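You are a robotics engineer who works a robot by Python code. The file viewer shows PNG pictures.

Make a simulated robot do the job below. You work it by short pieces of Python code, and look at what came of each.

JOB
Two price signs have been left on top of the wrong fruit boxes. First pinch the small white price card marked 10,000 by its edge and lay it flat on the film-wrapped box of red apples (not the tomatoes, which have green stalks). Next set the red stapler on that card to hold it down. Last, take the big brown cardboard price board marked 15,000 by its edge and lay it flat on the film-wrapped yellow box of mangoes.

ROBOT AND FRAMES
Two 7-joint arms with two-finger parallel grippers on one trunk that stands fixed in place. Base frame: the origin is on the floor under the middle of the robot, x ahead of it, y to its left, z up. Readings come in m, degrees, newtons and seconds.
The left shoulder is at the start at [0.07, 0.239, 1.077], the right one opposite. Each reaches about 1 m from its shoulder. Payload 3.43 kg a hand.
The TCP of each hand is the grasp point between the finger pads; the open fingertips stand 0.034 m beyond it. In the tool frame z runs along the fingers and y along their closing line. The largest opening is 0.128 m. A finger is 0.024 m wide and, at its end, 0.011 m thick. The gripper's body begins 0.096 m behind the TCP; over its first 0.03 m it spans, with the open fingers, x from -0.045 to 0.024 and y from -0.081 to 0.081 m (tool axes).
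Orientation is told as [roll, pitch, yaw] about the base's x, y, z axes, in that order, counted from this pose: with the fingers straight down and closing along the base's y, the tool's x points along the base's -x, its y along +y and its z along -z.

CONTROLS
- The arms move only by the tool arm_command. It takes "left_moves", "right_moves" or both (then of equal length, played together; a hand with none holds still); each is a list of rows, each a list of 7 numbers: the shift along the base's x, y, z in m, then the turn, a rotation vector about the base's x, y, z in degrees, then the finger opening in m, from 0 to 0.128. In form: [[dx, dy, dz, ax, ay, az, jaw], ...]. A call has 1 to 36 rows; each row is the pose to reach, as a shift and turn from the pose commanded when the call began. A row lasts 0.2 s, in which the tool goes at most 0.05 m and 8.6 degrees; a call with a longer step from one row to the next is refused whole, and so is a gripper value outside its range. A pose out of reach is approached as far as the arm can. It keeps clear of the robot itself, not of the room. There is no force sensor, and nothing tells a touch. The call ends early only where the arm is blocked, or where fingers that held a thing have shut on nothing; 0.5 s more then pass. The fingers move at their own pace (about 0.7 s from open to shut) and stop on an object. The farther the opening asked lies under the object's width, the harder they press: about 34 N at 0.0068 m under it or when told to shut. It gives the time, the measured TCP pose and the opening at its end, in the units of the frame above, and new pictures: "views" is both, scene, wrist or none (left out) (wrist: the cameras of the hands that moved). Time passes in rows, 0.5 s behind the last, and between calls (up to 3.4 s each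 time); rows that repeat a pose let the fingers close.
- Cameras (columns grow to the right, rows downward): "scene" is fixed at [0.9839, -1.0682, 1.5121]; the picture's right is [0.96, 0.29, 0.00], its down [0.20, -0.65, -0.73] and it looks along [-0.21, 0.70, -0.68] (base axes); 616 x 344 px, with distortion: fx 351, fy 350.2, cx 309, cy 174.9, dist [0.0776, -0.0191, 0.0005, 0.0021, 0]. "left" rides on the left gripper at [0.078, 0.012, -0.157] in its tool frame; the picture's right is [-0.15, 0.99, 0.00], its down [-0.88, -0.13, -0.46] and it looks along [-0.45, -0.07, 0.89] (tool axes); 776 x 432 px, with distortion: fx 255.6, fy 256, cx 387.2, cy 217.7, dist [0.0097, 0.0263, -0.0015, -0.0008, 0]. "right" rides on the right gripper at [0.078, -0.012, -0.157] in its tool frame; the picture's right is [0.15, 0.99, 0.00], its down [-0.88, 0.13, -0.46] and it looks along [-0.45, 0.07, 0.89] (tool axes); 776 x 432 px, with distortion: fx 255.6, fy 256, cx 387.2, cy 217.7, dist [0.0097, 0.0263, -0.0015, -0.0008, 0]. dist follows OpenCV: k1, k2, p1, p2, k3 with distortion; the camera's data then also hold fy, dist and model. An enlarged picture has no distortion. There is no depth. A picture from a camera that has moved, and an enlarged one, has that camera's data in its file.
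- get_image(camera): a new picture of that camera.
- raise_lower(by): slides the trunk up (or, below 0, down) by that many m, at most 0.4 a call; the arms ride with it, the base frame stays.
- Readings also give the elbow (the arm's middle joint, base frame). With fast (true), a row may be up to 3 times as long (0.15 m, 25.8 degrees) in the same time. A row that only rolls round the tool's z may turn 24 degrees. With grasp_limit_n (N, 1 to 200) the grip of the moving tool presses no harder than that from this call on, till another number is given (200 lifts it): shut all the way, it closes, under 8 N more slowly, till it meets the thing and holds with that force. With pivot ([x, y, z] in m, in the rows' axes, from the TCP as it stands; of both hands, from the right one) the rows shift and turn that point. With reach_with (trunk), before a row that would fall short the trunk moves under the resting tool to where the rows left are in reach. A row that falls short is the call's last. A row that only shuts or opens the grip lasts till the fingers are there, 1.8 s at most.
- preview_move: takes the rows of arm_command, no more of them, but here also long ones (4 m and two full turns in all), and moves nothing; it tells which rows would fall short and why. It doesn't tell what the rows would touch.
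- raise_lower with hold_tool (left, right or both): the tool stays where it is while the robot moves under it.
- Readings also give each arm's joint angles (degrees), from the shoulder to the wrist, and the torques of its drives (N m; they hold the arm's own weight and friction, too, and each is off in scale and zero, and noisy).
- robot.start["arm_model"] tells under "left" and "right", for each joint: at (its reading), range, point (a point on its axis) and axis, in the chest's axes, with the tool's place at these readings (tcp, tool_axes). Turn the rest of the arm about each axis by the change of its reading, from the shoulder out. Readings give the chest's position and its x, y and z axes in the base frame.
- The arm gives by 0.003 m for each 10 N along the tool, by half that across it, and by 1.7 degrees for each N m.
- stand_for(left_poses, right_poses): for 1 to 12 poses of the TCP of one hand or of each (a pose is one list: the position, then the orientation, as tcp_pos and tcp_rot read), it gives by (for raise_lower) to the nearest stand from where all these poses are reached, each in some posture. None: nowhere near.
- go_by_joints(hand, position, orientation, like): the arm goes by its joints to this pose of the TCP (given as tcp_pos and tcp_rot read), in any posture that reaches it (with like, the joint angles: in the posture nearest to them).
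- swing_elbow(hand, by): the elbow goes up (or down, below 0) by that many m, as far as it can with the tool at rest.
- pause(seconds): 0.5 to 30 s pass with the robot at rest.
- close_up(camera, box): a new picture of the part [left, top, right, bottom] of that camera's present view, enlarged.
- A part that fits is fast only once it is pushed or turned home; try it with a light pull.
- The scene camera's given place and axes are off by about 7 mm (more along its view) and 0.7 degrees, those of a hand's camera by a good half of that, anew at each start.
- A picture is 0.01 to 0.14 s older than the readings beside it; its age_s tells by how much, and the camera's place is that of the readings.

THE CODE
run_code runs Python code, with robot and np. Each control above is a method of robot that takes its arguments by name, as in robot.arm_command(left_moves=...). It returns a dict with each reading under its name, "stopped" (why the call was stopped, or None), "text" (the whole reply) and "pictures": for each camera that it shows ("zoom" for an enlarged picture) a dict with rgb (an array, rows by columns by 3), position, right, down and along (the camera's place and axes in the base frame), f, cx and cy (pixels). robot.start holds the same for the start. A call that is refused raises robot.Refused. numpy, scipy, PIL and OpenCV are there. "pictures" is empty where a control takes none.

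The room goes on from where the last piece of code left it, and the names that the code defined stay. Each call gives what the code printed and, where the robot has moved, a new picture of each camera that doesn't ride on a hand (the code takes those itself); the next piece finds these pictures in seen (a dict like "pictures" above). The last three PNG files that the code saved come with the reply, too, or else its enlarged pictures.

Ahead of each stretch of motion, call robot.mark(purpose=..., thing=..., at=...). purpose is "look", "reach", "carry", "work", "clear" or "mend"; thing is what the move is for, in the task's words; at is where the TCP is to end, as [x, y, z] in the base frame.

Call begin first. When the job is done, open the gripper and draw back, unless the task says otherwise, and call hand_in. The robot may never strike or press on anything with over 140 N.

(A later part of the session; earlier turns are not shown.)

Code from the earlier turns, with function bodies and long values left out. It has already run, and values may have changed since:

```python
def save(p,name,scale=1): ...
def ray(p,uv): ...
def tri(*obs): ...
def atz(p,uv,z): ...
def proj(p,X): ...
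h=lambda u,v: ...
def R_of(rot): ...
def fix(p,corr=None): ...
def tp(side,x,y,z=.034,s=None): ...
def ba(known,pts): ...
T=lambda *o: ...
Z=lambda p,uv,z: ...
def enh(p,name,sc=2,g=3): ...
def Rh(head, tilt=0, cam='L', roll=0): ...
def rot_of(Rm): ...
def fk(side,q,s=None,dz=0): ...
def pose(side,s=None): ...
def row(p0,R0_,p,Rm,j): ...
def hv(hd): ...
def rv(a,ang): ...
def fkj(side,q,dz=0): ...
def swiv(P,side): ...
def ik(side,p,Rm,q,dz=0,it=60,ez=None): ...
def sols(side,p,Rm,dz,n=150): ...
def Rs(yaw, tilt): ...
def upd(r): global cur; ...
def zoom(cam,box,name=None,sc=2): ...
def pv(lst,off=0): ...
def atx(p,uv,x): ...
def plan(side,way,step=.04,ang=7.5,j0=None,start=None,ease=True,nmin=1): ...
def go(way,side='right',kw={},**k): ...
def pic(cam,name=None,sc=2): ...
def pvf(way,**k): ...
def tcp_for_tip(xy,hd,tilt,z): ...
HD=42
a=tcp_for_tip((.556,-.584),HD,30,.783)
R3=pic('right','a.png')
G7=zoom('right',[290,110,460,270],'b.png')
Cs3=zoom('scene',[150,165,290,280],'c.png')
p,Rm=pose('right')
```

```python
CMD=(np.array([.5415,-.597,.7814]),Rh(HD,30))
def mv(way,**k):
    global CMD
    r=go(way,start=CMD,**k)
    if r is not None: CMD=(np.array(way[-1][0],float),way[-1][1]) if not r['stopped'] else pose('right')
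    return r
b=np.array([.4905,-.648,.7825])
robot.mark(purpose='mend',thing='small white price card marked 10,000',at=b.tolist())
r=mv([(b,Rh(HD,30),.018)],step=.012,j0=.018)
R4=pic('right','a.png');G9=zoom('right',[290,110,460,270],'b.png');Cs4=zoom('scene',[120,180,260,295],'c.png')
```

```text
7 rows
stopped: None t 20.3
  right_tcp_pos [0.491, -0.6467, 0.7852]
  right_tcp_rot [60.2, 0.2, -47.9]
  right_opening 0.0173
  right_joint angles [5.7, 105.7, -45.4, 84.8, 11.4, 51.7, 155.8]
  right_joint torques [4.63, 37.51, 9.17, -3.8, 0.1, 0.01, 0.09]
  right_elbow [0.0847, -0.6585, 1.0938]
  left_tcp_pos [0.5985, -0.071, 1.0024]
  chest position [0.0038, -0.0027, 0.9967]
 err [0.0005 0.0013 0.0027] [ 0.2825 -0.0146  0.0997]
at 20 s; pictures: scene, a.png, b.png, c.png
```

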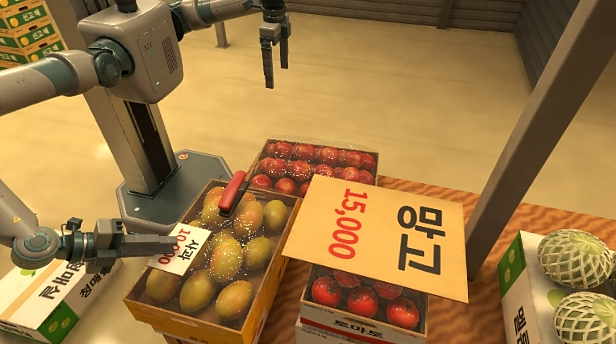

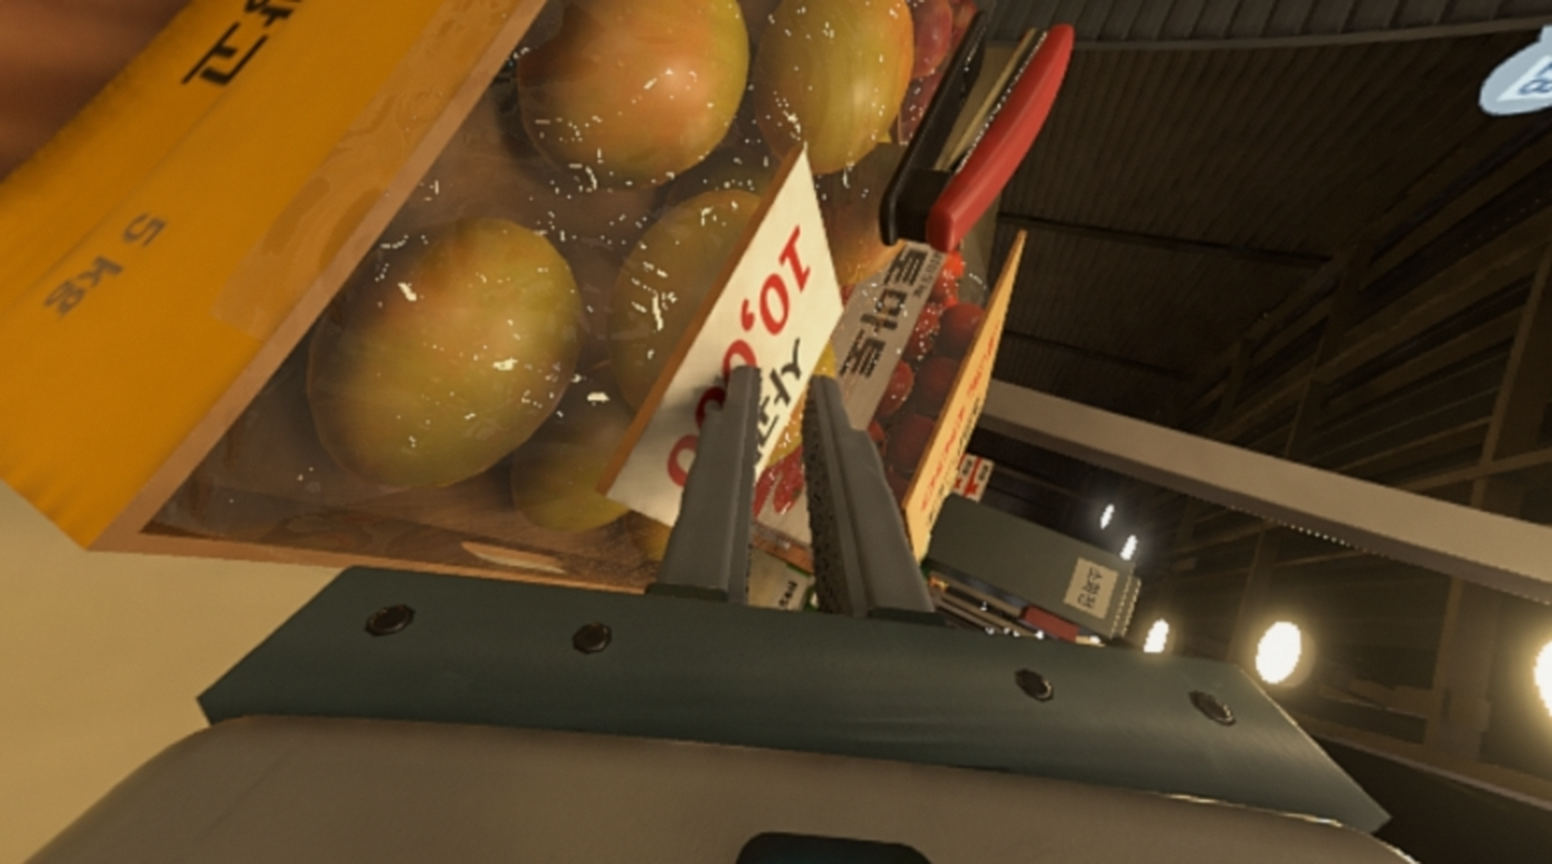

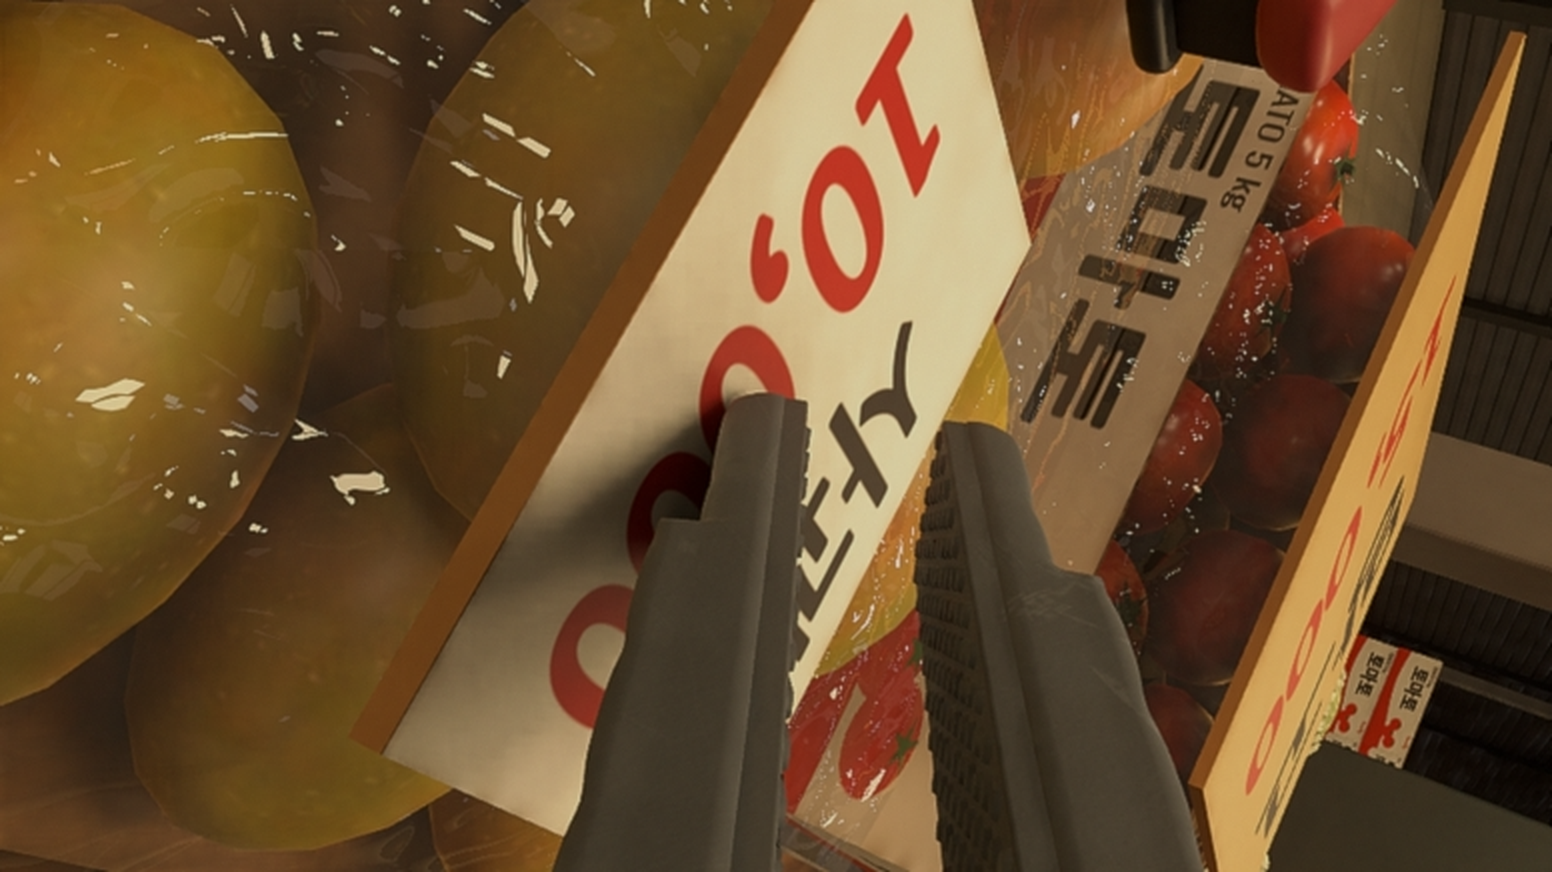

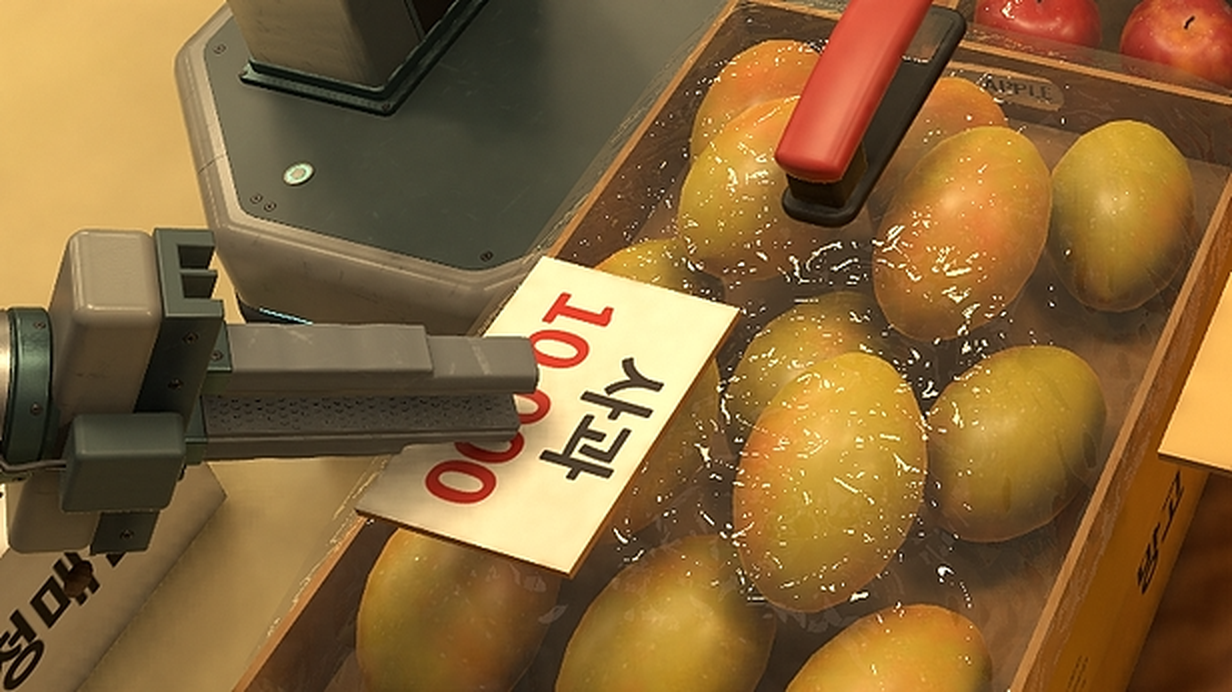

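```python
cs=[Z(Cs4,h(*uv),.7503) for uv in [(545,256),(741,308),(568,572),(355,508)]]
print(cs,np.mean(cs,0))
print('D',T((Cs4,h(355,508)),(G9,h(382,753))),'B',T((Cs4,h(741,308)),(G9,h(1030,245))),'A',T((Cs4,h(545,256)),(R4,h(804,146))))
for hd in (42,48):
    g=np.array([.474,-.68,.7495])-.034*hv(hd)
    b2=b+[-.008,-.008,0]
    way=[(b2,Rh(HD,30),.018),(b2+[-.008,-.008,.014],Rh(hd,28),.018),(g-.05*hv(hd)+[0,0,.035],Rh(hd,8),.018),(g-.045*hv(hd),Rh(hd),.018),(g,Rh(hd),.018)]
    print(pvf(way,step=.02,ang=6,start=CMD))
```

```text
[array([ 0.4725, -0.5483,  0.7503]), array([ 0.5721, -0.5499,  0.7503]), array([ 0.5687, -0.6902,  0.7503]), array([ 0.4695, -0.6885,  0.7503])] [ 0.5207 -0.6192  0.7503]
D (array([ 0.4687, -0.6882,  0.7492]), [0.0003, 0.0003]) B (array([ 0.5721, -0.5505,  0.7493]), [0.0011, 0.0011]) A (array([ 0.4716, -0.5476,  0.7485]), [0.0005, 0.0005])
(14, 'every row is in reach')
(14, 'every row is in reach')
at 20 s; pictures: scene
```

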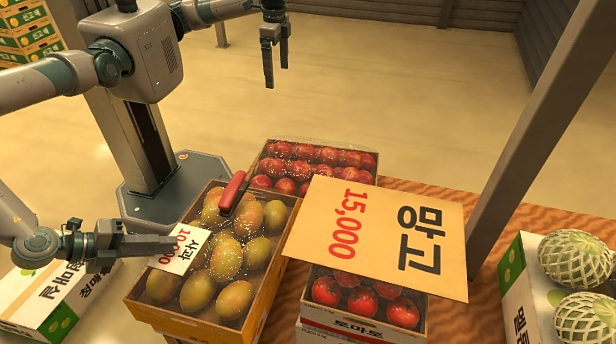

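```python
b2=b+[-.016,-.013,0]
robot.mark(purpose='mend',thing='small white price card marked 10,000',at=b2.tolist())
r=mv([(b2,Rh(42,30),.018)],step=.009,j0=.018)
HD=45
pre=np.array([.418,-.737,.749])
robot.mark(purpose='reach',thing='small white price card marked 10,000',at=[.451,-.704,.749])
r=mv([(b2+[-.002,-.002,.016],Rh(42,29),.018),(pre+[.004,.004,.036],Rh(HD,8),.018),(pre,Rh(HD),.018)],step=.018,ang=5,j0=.018)
R5=pic('right','a.png');G10=zoom('right',[310,120,480,270],'b.png');Cs5=zoom('scene',[105,195,245,310],'c.png')
```

```text
3 rows
stopped: None t 21.4
  right_tcp_pos [0.4755, -0.6602, 0.7839]
  right_tcp_rot [60.2, 0.3, -47.9]
  right_opening 0.0173
  right_joint angles [7.0, 106.5, -49.0, 83.5, 13.3, 54.4, 153.6]
  right_joint torques [4.32, 37.02, 7.19, -3.44, -0.03, -0.12, 0.02]
  right_elbow [0.0788, -0.6574, 1.0973]
  left_tcp_pos [0.5986, -0.0709, 1.0024]
  chest position [0.0038, -0.0026, 0.9967]
 err [0.001  0.0008 0.0014] [0.3567 0.0524 0.0995]
11 rows
stopped: None t 24.1
  right_tcp_pos [0.4172, -0.7378, 0.7493]
  right_tcp_rot [89.8, 0.0, -44.8]
  right_opening 0.0179
  right_joint angles [12.3, 85.6, -61.5, 46.8, 30.5, 96.0, 142.5]
  right_joint torques [5.16, 40.85, 8.04, -4.26, 1.28, 0.56, 0.07]
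  right_elbow [0.0995, -0.6655, 0.9416]
  left_tcp_pos [0.5985, -0.071, 1.0025]
  chest position [0.0022, -0.0032, 0.9966]
 err [-0.0008 -0.0008  0.0003] [-0.1417  0.1412  0.2   ]
at 24 s; pictures: scene, a.png, b.png, c.png
```

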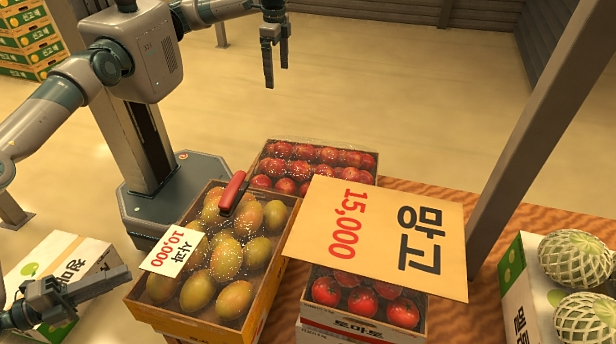

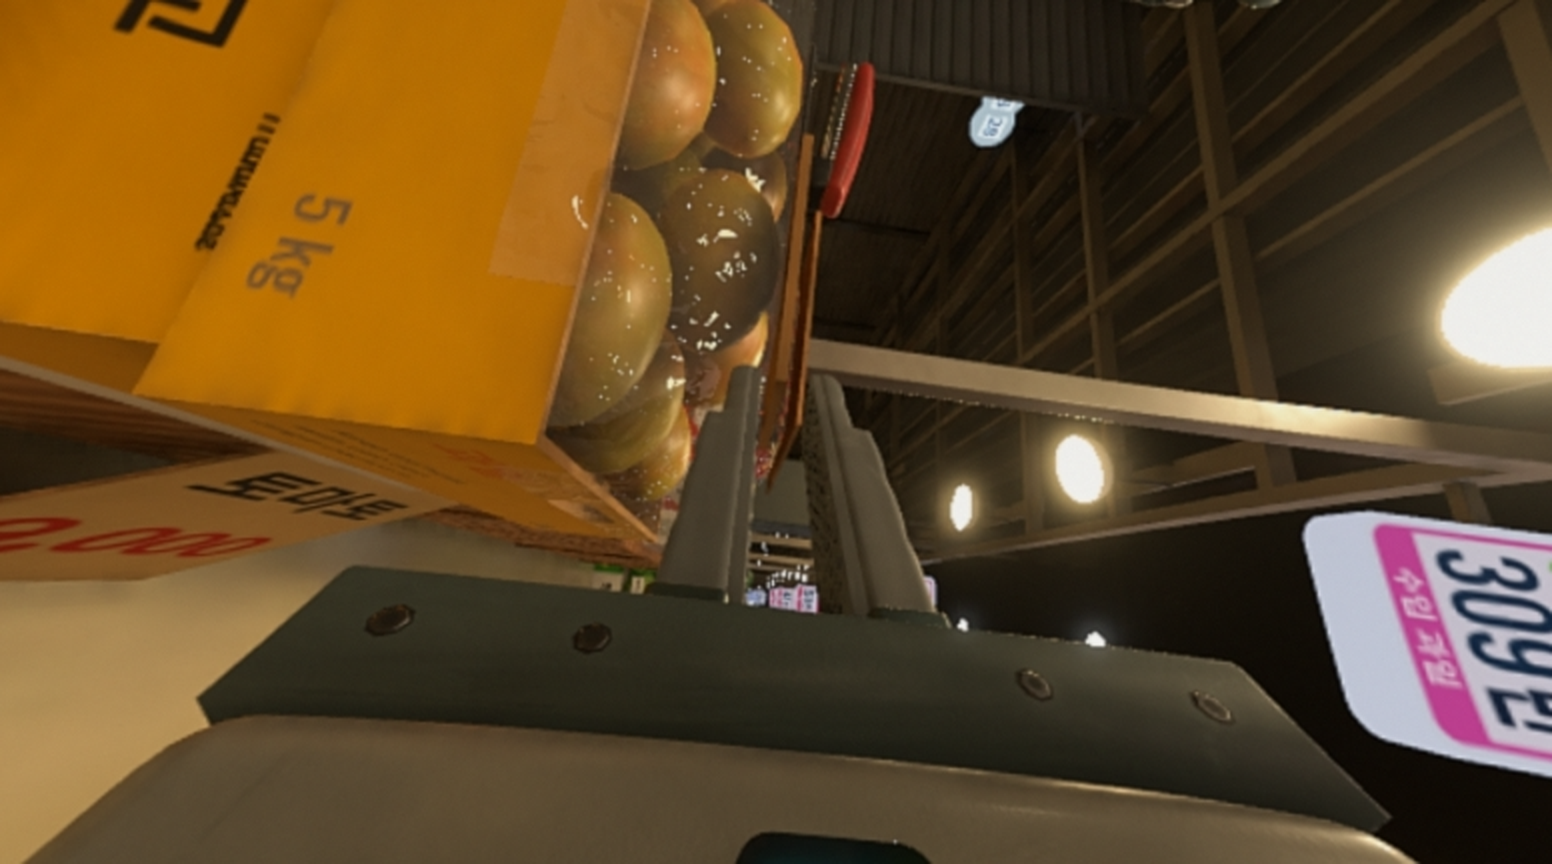

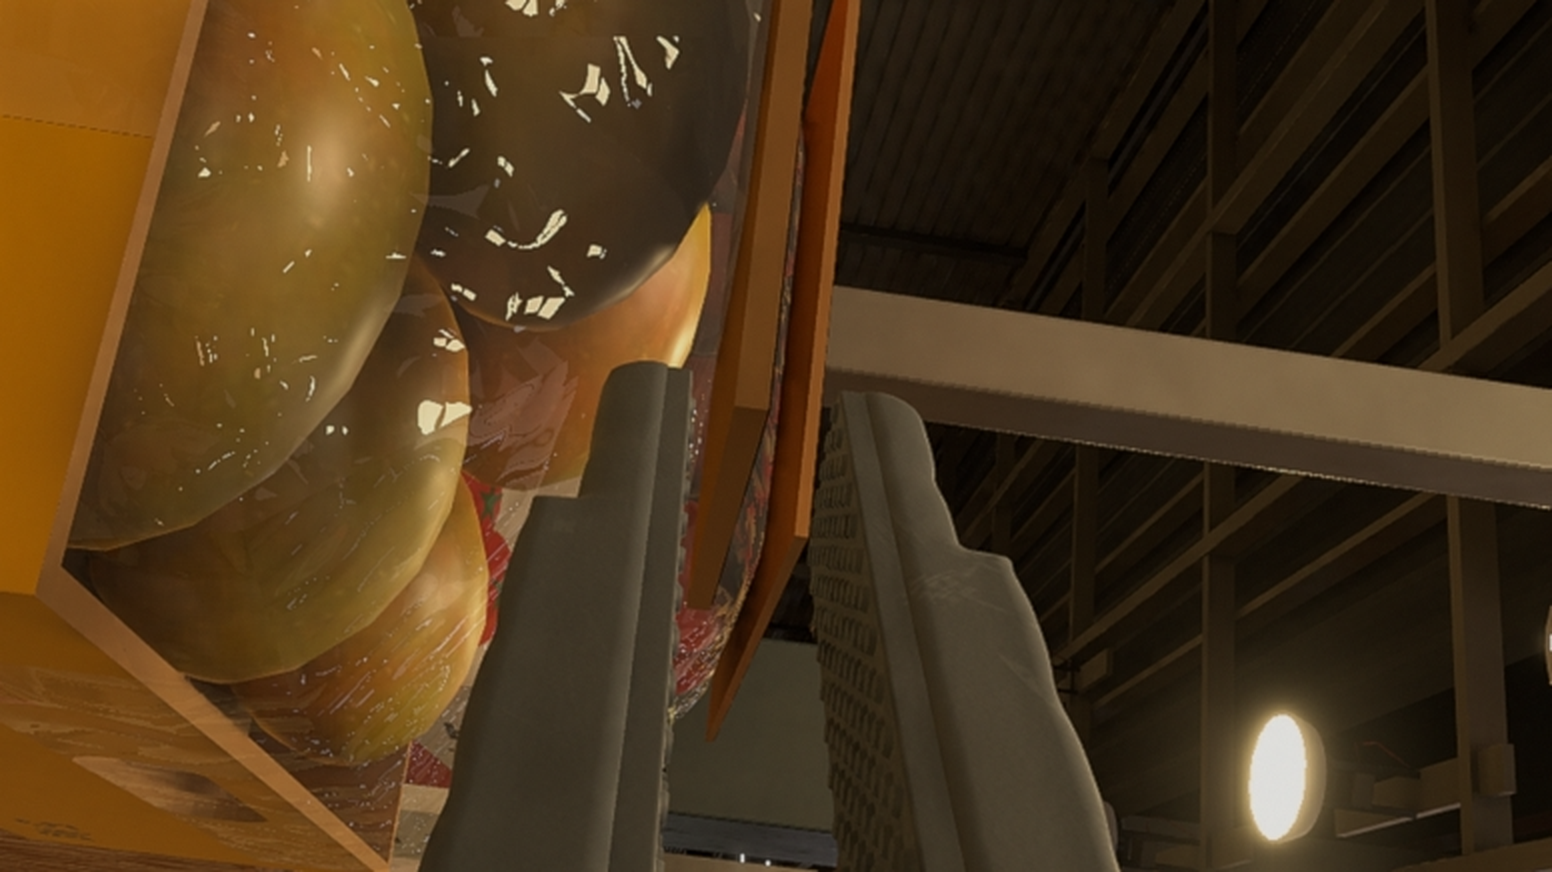

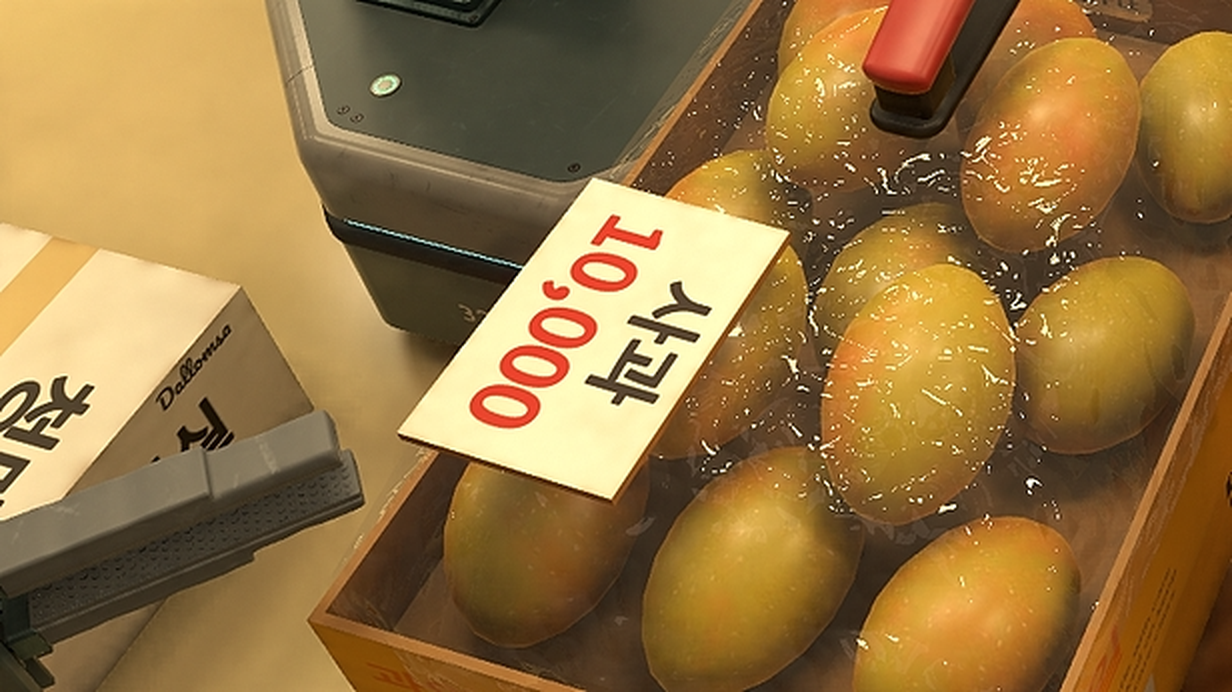

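```python
D,e=T((Cs5,h(397,432)),(G10,h(768,409)));print('D',D,e)
cs=[Z(Cs5,h(*uv),D[2]) for uv in [(592,177),(789,232),(612,498),(397,432)]];print(cs,np.mean(cs,0))
g=np.r_[D[:2],0]+(.028-.034)*hv(HD)+[0,0,D[2]+.0015]
print(g)
robot.mark(purpose='reach',thing='small white price card marked 10,000',at=g.tolist())
r=mv([(g,Rh(HD),.018)],step=.01,j0=.018)
G11=zoom('right',[310,120,480,270],'b.png');Cs6=zoom('scene',[105,195,245,310],'c.png')
```

```text
D [ 0.4552 -0.6985  0.7501] [0.0001, 0.0001]
[array([ 0.4578, -0.5584,  0.7501]), array([ 0.5584, -0.5612,  0.7501]), array([ 0.5554, -0.7006,  0.7501]), array([ 0.4553, -0.6986,  0.7501])] [ 0.5067 -0.6297  0.7501]
[ 0.4509 -0.7027  0.7516]
6 rows
stopped: None t 26.1
  right_tcp_pos [0.4486, -0.7102, 0.7548]
  right_tcp_rot [88.9, -0.4, -45.3]
  right_opening 0.0173
  right_joint angles [13.9, 88.0, -60.2, 56.2, 29.4, 87.1, 141.2]
  right_joint torques [6.21, 29.29, 10.21, 3.35, -0.08, 0.96, 0.12]
  right_elbow [0.097, -0.6686, 0.9599]
  left_tcp_pos [0.5981, -0.0709, 1.0027]
  chest position [0.0017, -0.0032, 0.9958]
 err [-0.0023 -0.0075  0.0032] [-1.0594  0.4978 -0.3038]
at 26 s; pictures: scene, b.png, c.png
```

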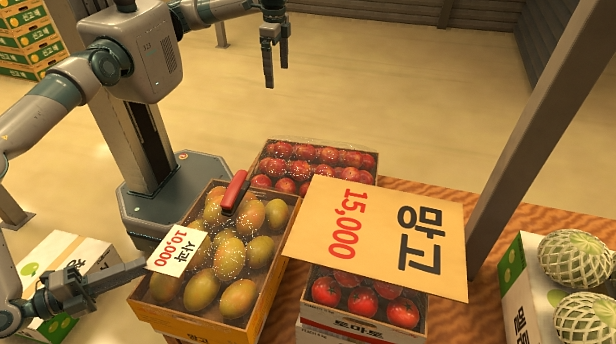

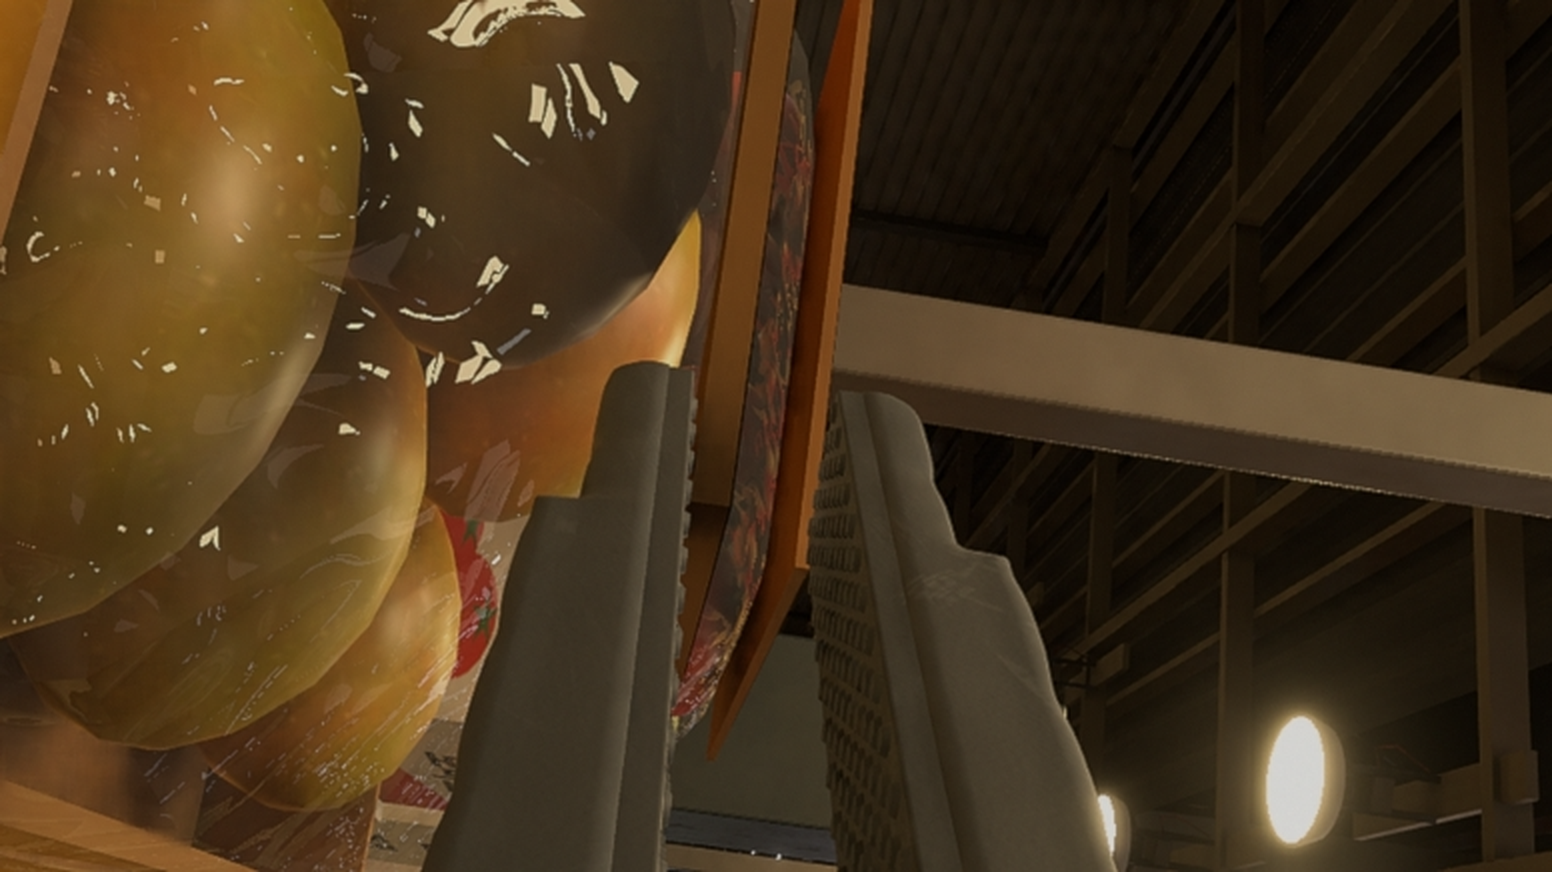

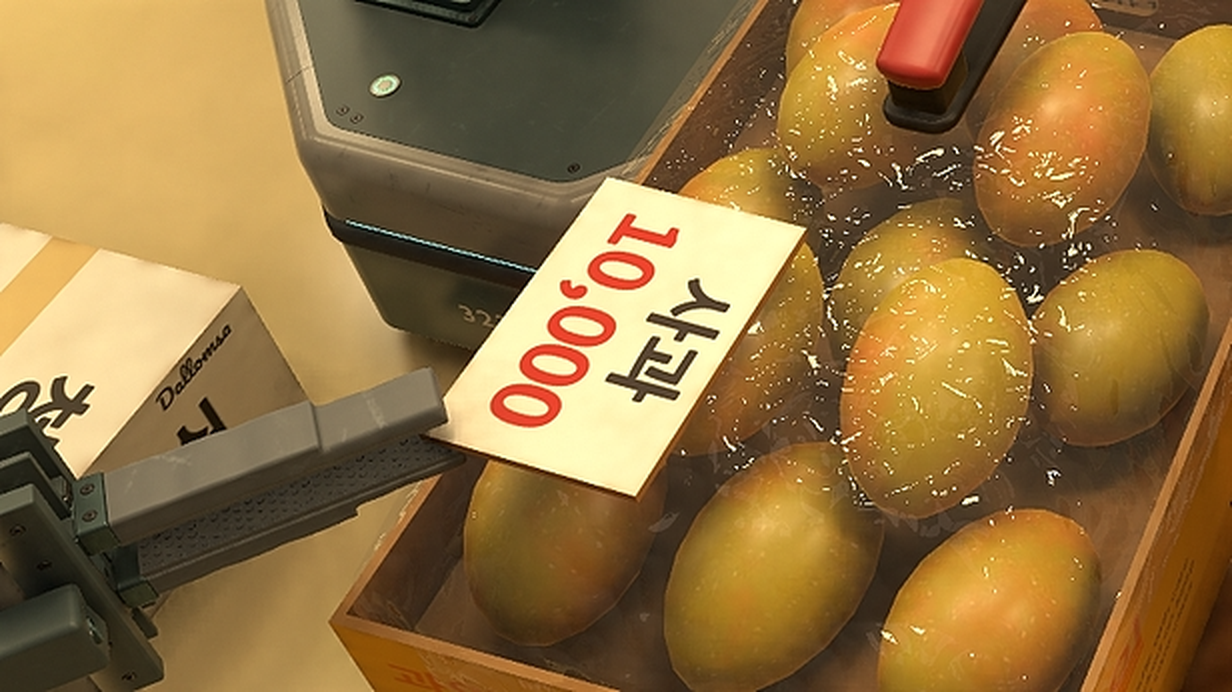

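```python
D2,e=T((Cs6,h(420,433)),(G11,h(728,509)));print('D',D2,e)
p,Rm=pose('right');print('D in tool',Rm.T@(D2-p))
cs=[Z(Cs6,h(*uv),.7503) for uv in [(608,177),(807,228),(637,496),(420,433)]];print(cs,np.mean(cs,0))
print([Rm.T@(c-p) for c in cs])
print('M4 before/after',Z(Cs5,h(308,621),.668),Z(Cs6,h(329,620),.668))
print('stapler before/after',Z(Cs5,h(912,135),.747),Z(Cs6,h(926,132),.747))
print('tip corners',[p+Rm@[x,-.02,.034] for x in(-.012,.012)])
R6=pic('right','a.png')
```

```text
D [ 0.4649 -0.6962  0.7515] [0.0008, 0.0008]
D in tool [-0.0015 -0.0029  0.0215]
[array([ 0.4649, -0.5565,  0.7503]), array([ 0.5651, -0.557 ,  0.7503]), array([ 0.5645, -0.6971,  0.7503]), array([ 0.4646, -0.6964,  0.7503])] [ 0.5148 -0.6268  0.7503]
[array([ 0.0978, -0.0015,  0.1198]), array([ 0.027 , -0.0007,  0.1906]), array([-0.0722, -0.0032,  0.0917]), array([-0.0015, -0.0041,  0.0212])]
M4 before/after [ 0.4187 -0.7495  0.668 ] [ 0.4269 -0.7466  0.668 ]
stapler before/after [ 0.584  -0.4919  0.747 ] [ 0.5894 -0.4884  0.747 ]
tip corners [array([ 0.481 , -0.6952,  0.7342]), array([ 0.4642, -0.6781,  0.7341])]
at 26 s; pictures: a.png
```

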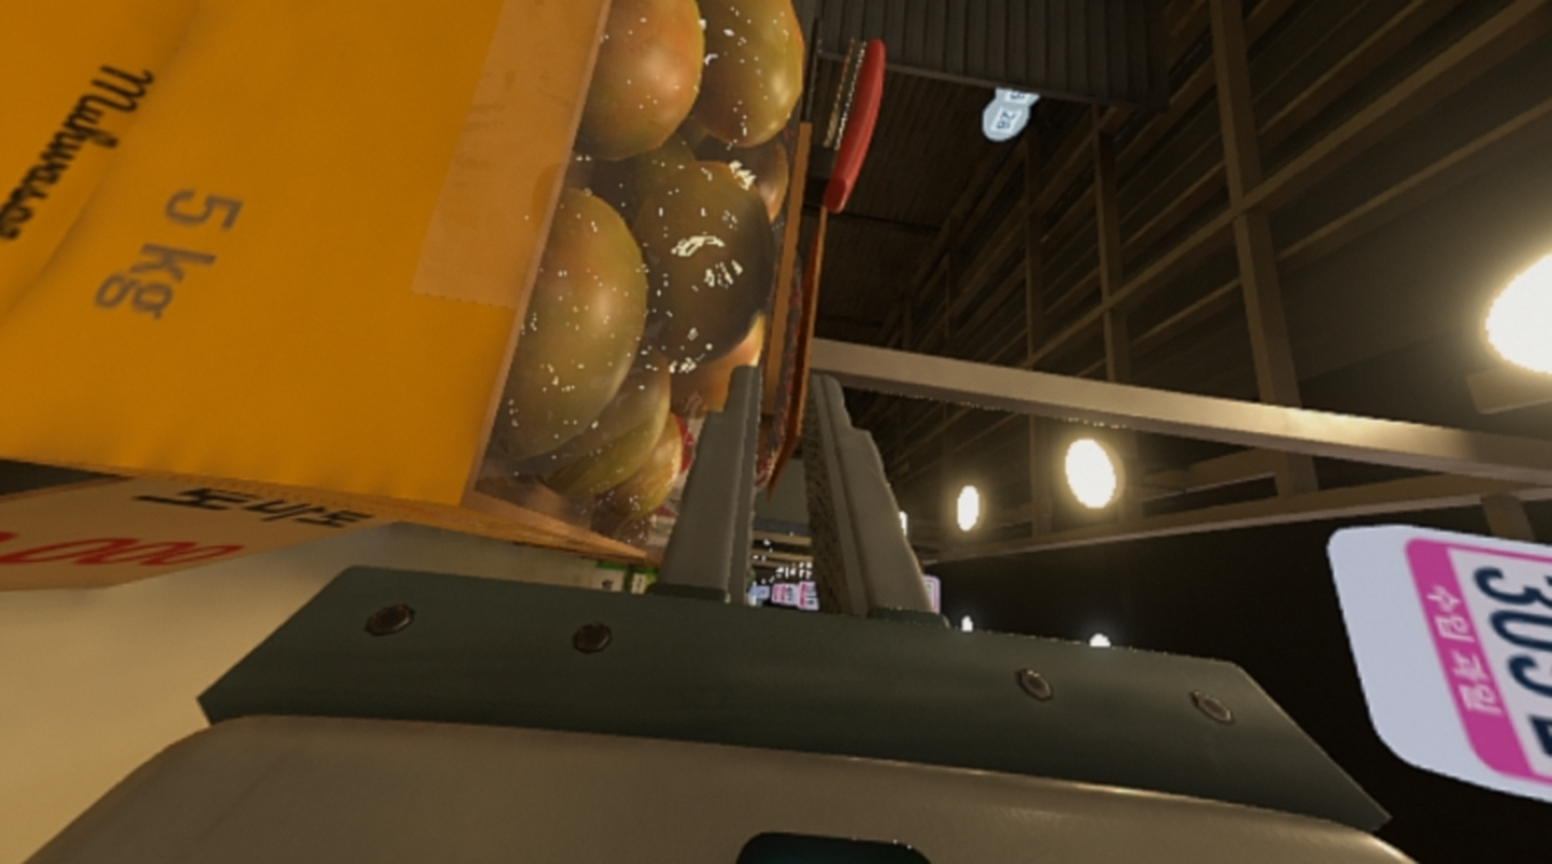

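```python
g=np.array([.4495,-.7085,.7535])
robot.mark(purpose='reach',thing='small white price card marked 10,000',at=g.tolist())
rows=[row(*CMD,g,Rh(HD),.012),row(*CMD,g,Rh(HD),0.)]
r=upd(robot.arm_command(right_moves=rows,grasp_limit_n=20));CMD=(g,Rh(HD))
G12=zoom('right',[310,60,480,270],'b.png');Cs7=zoom('scene',[105,195,245,310],'c.png')
```

```text
stopped: None t 27.7
  right_tcp_pos [0.4498, -0.71, 0.7544]
  right_tcp_rot [89.7, 0.2, -45.0]
  right_opening 0.0043
  right_joint angles [14.3, 87.0, -59.8, 54.9, 28.9, 88.2, 142.2]
  right_joint torques [5.27, 40.8, 8.95, -3.11, 1.44, 0.47, -0.01]
  right_elbow [0.0981, -0.665, 0.9537]
  left_tcp_pos [0.5984, -0.0708, 1.0035]
  chest position [0.0031, -0.0025, 0.9967]
at 28 s; pictures: scene, b.png, c.png
```

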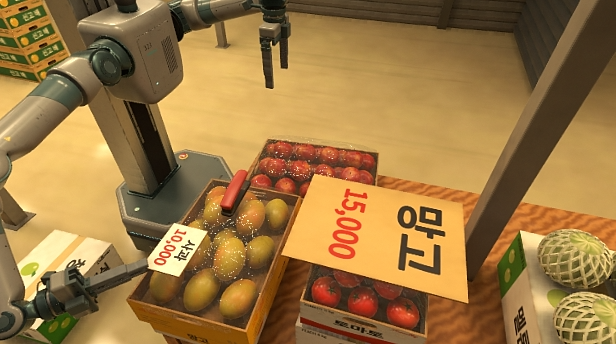

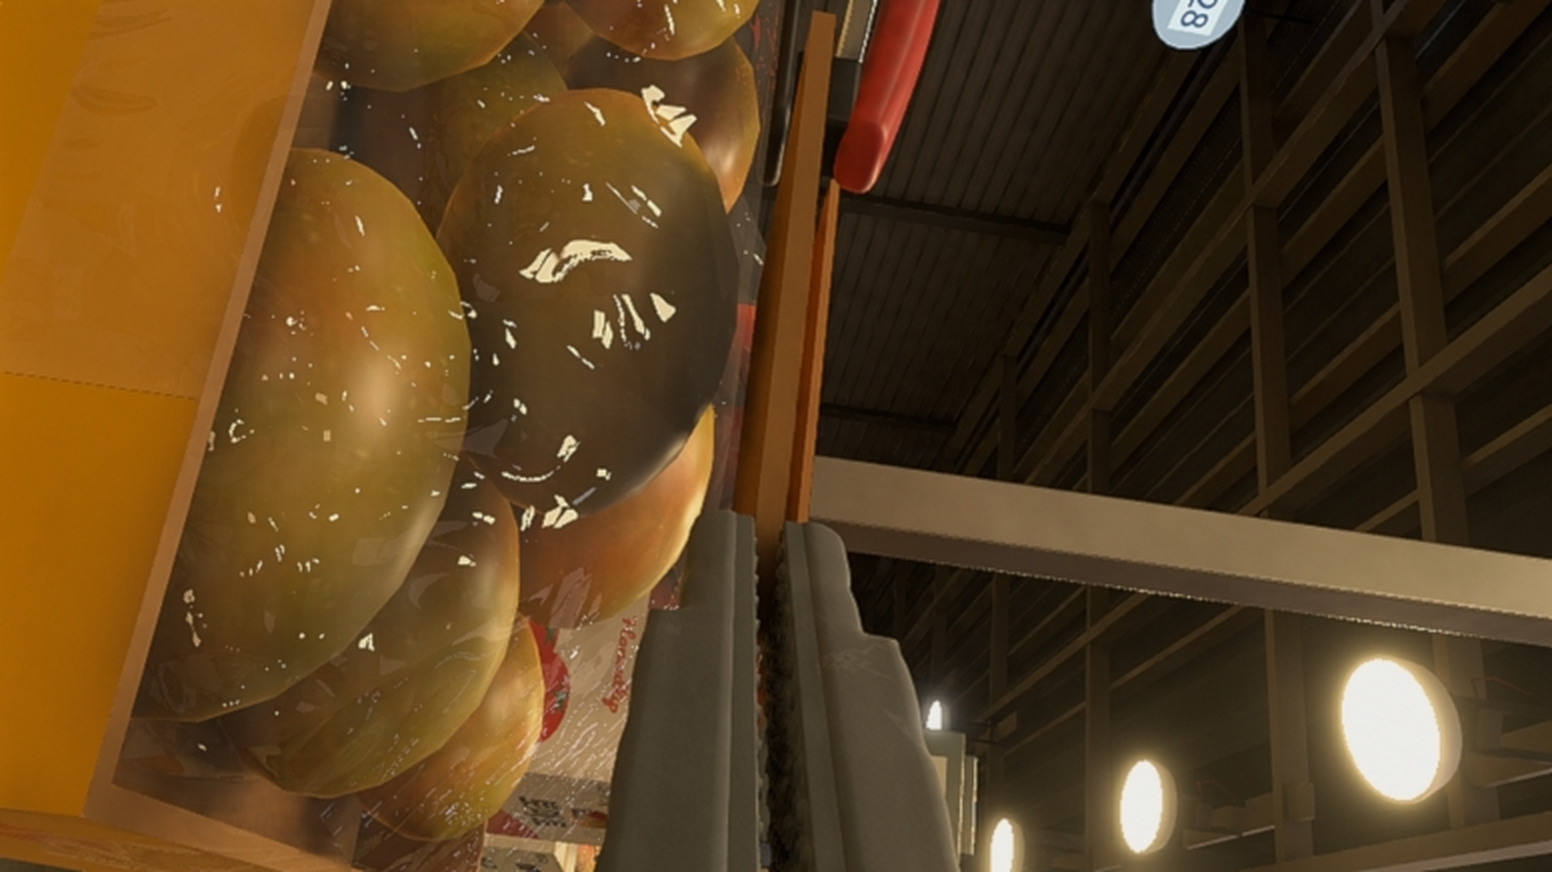

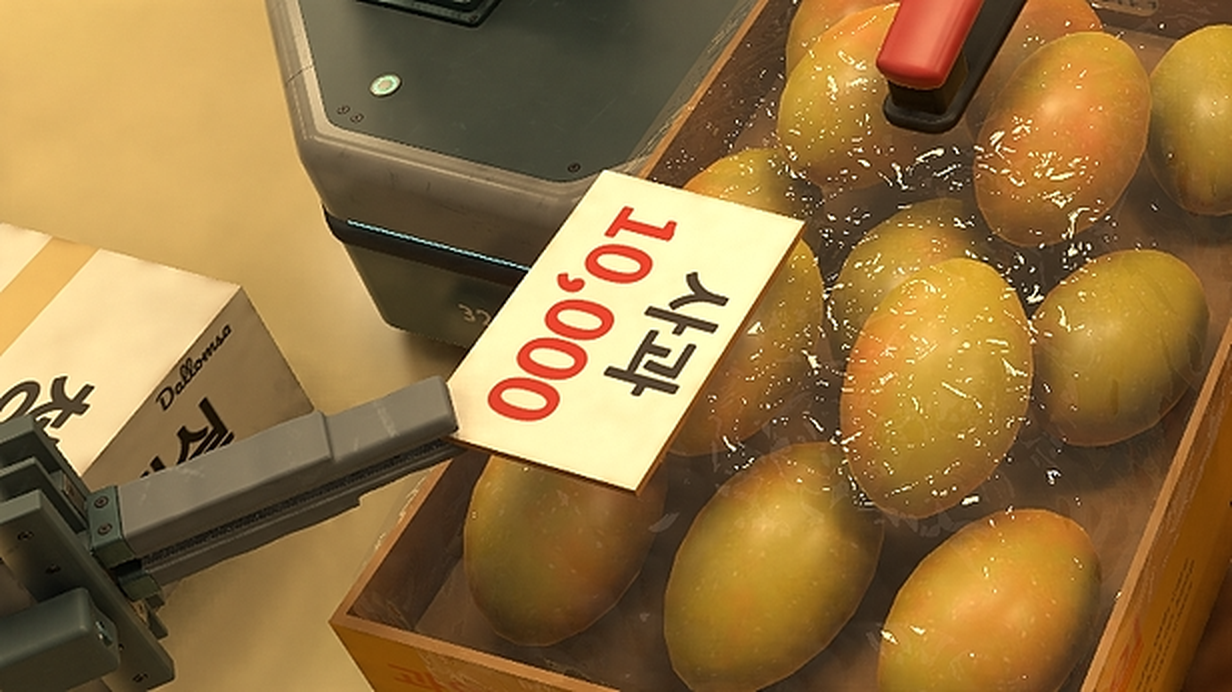

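```python
p,Rm=pose('right')
A_,e=T((Cs7,h(604,169)),(G12,h(835,14)));print('A',A_,e,Rm.T@(A_-p))
card_t=[Rm.T@(Z(Cs7,h(*uv),A_[2])-p) for uv in [(604,169),(805,221),(636,490)]];card_t.append(card_t[0]+card_t[2]-card_t[1]);print(card_t)
def carry(o):
    return [(np.array([.50,-.47,.885])+o,Rh(30),0.),(np.array([.51,-.24,.85])+o,Rh(15),0.),(np.array([.498,-.075,.73])+o,Rh(5),0.),(np.array([.498,-.058,.675])+o,Rh(5),0.)]
for up in (.10,.13,.16):
    print(up,pvf(carry(np.array([0,0,-up])),start=CMD,step=.032,ang=5,j0=0))
```

```text
A [ 0.4643 -0.5564  0.7554] [0.0002, 0.0002] [0.0983 0.0012 0.1189]
[array([0.0986, 0.0012, 0.1189]), array([0.0265, 0.0019, 0.1897]), array([-0.0727,  0.0017,  0.0908]), array([-0.0007,  0.0011,  0.02  ])]
0.1 (24, 'every row is in reach')
0.13 (24, 'every row is in reach')
0.16 (24, 'every row is in reach')
at 28 s; pictures: scene
```

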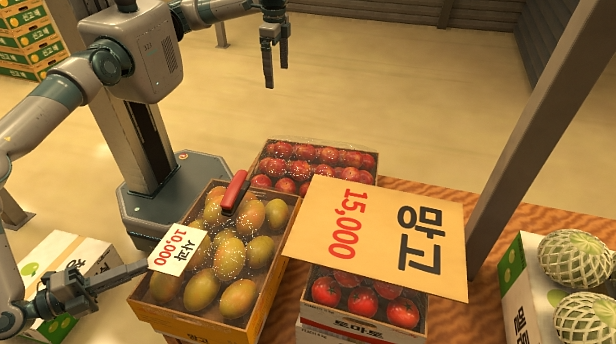

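```python
robot.mark(purpose='carry',thing='small white price card marked 10,000',at=[.498,-.058,.643])
r=upd(robot.raise_lower(by=.14))
G13=zoom('right',[310,60,480,270],'b.png')
```

```text
stopped: None t 29.9
  right_tcp_pos [0.4502, -0.7091, 0.8935]
  right_tcp_rot [89.7, 0.2, -45.0]
  right_opening 0.0043
  right_joint angles [16.7, 87.2, -62.6, 55.1, 29.3, 88.3, 142.0]
  right_joint torques [5.86, 40.08, 8.64, -3.03, 1.48, 0.46, 0.04]
  right_elbow [0.0979, -0.6648, 1.0918]
  left_tcp_pos [0.5993, -0.0702, 1.1432]
  chest position [0.0036, -0.0033, 1.136]
at 30 s; pictures: scene, b.png
```

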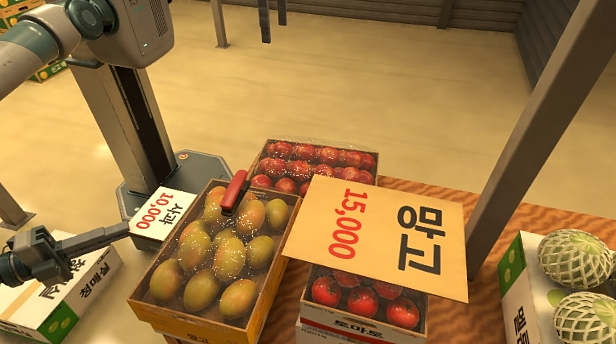

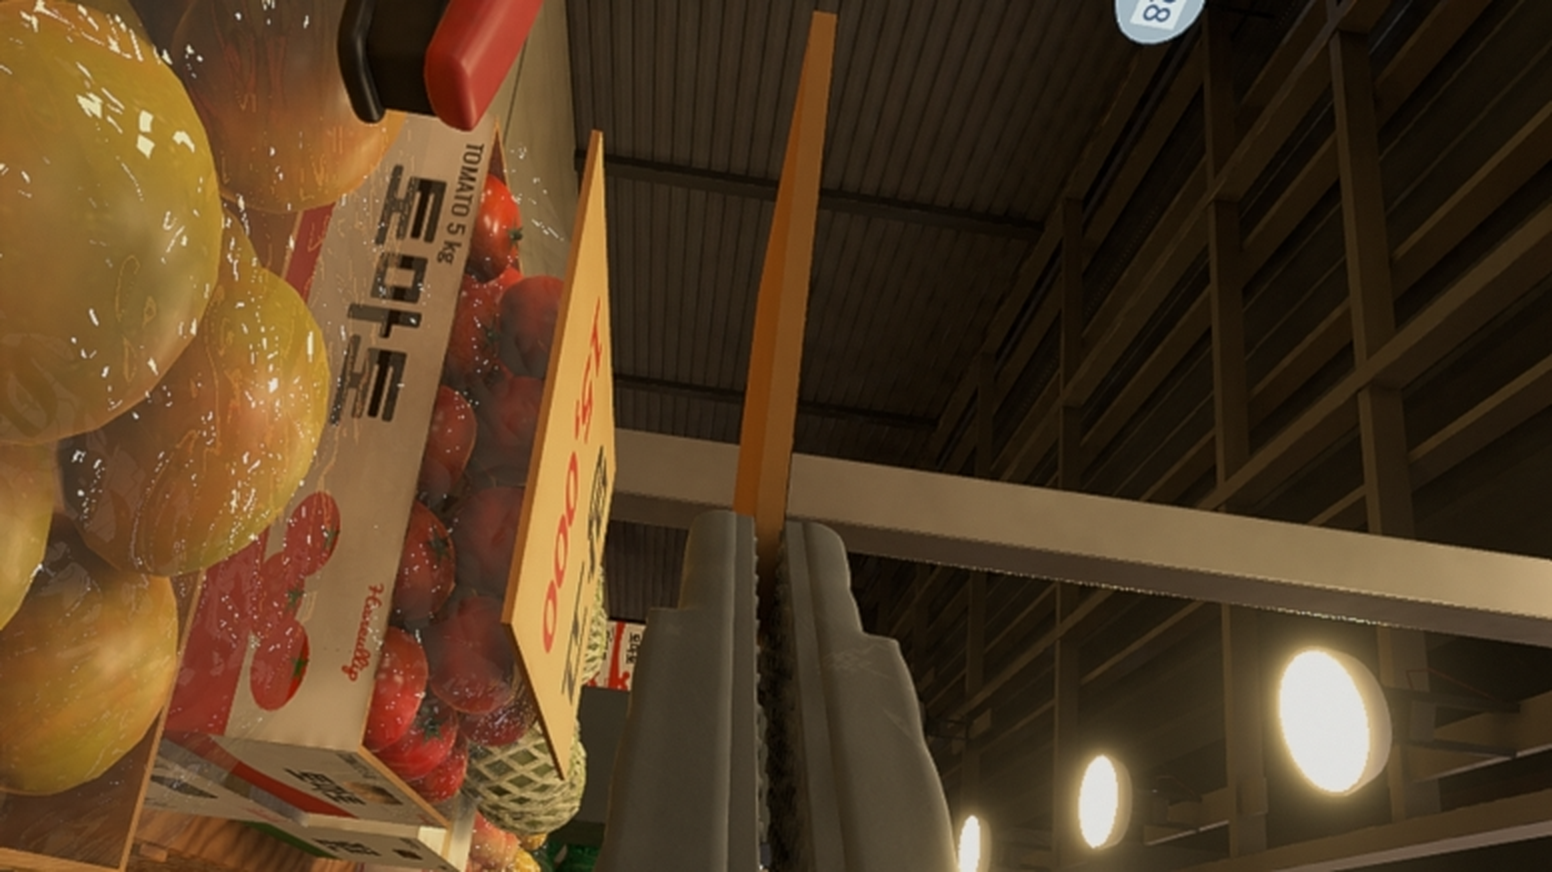

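```python
CMD=(CMD[0]+[0,0,.14],CMD[1])
way=carry(np.zeros(3));way[-1]=(np.array([.498,-.058,.668]),Rh(5),0.)
r=mv(way,step=.032,ang=5,j0=0.)
R7=pic('right','a.png');G14=zoom('right',[290,20,480,290],'b.png');L3=pic('left');Al3=zoom('left',[290,40,520,250],'c.png')
```

```text
24 rows
stopped: None t 35.8
  right_tcp_pos [0.4971, -0.0583, 0.6695]
  right_tcp_rot [89.5, 0.3, -84.6]
  right_opening 0.0043
  right_joint angles [12.1, 25.5, -76.1, 104.3, 105.3, 69.2, 8.1]
  right_joint torques [7.73, 3.06, 5.42, 7.44, -1.4, 0.0, 0.06]
  right_elbow [0.1634, -0.3953, 0.7458]
  left_tcp_pos [0.599, -0.0705, 1.1433]
  chest position [0.0041, -0.0015, 1.1362]
 err [-0.0009 -0.0003  0.0015] [0.2534 0.5251 0.4013]
at 36 s; pictures: scene, a.png, b.png, c.png
```

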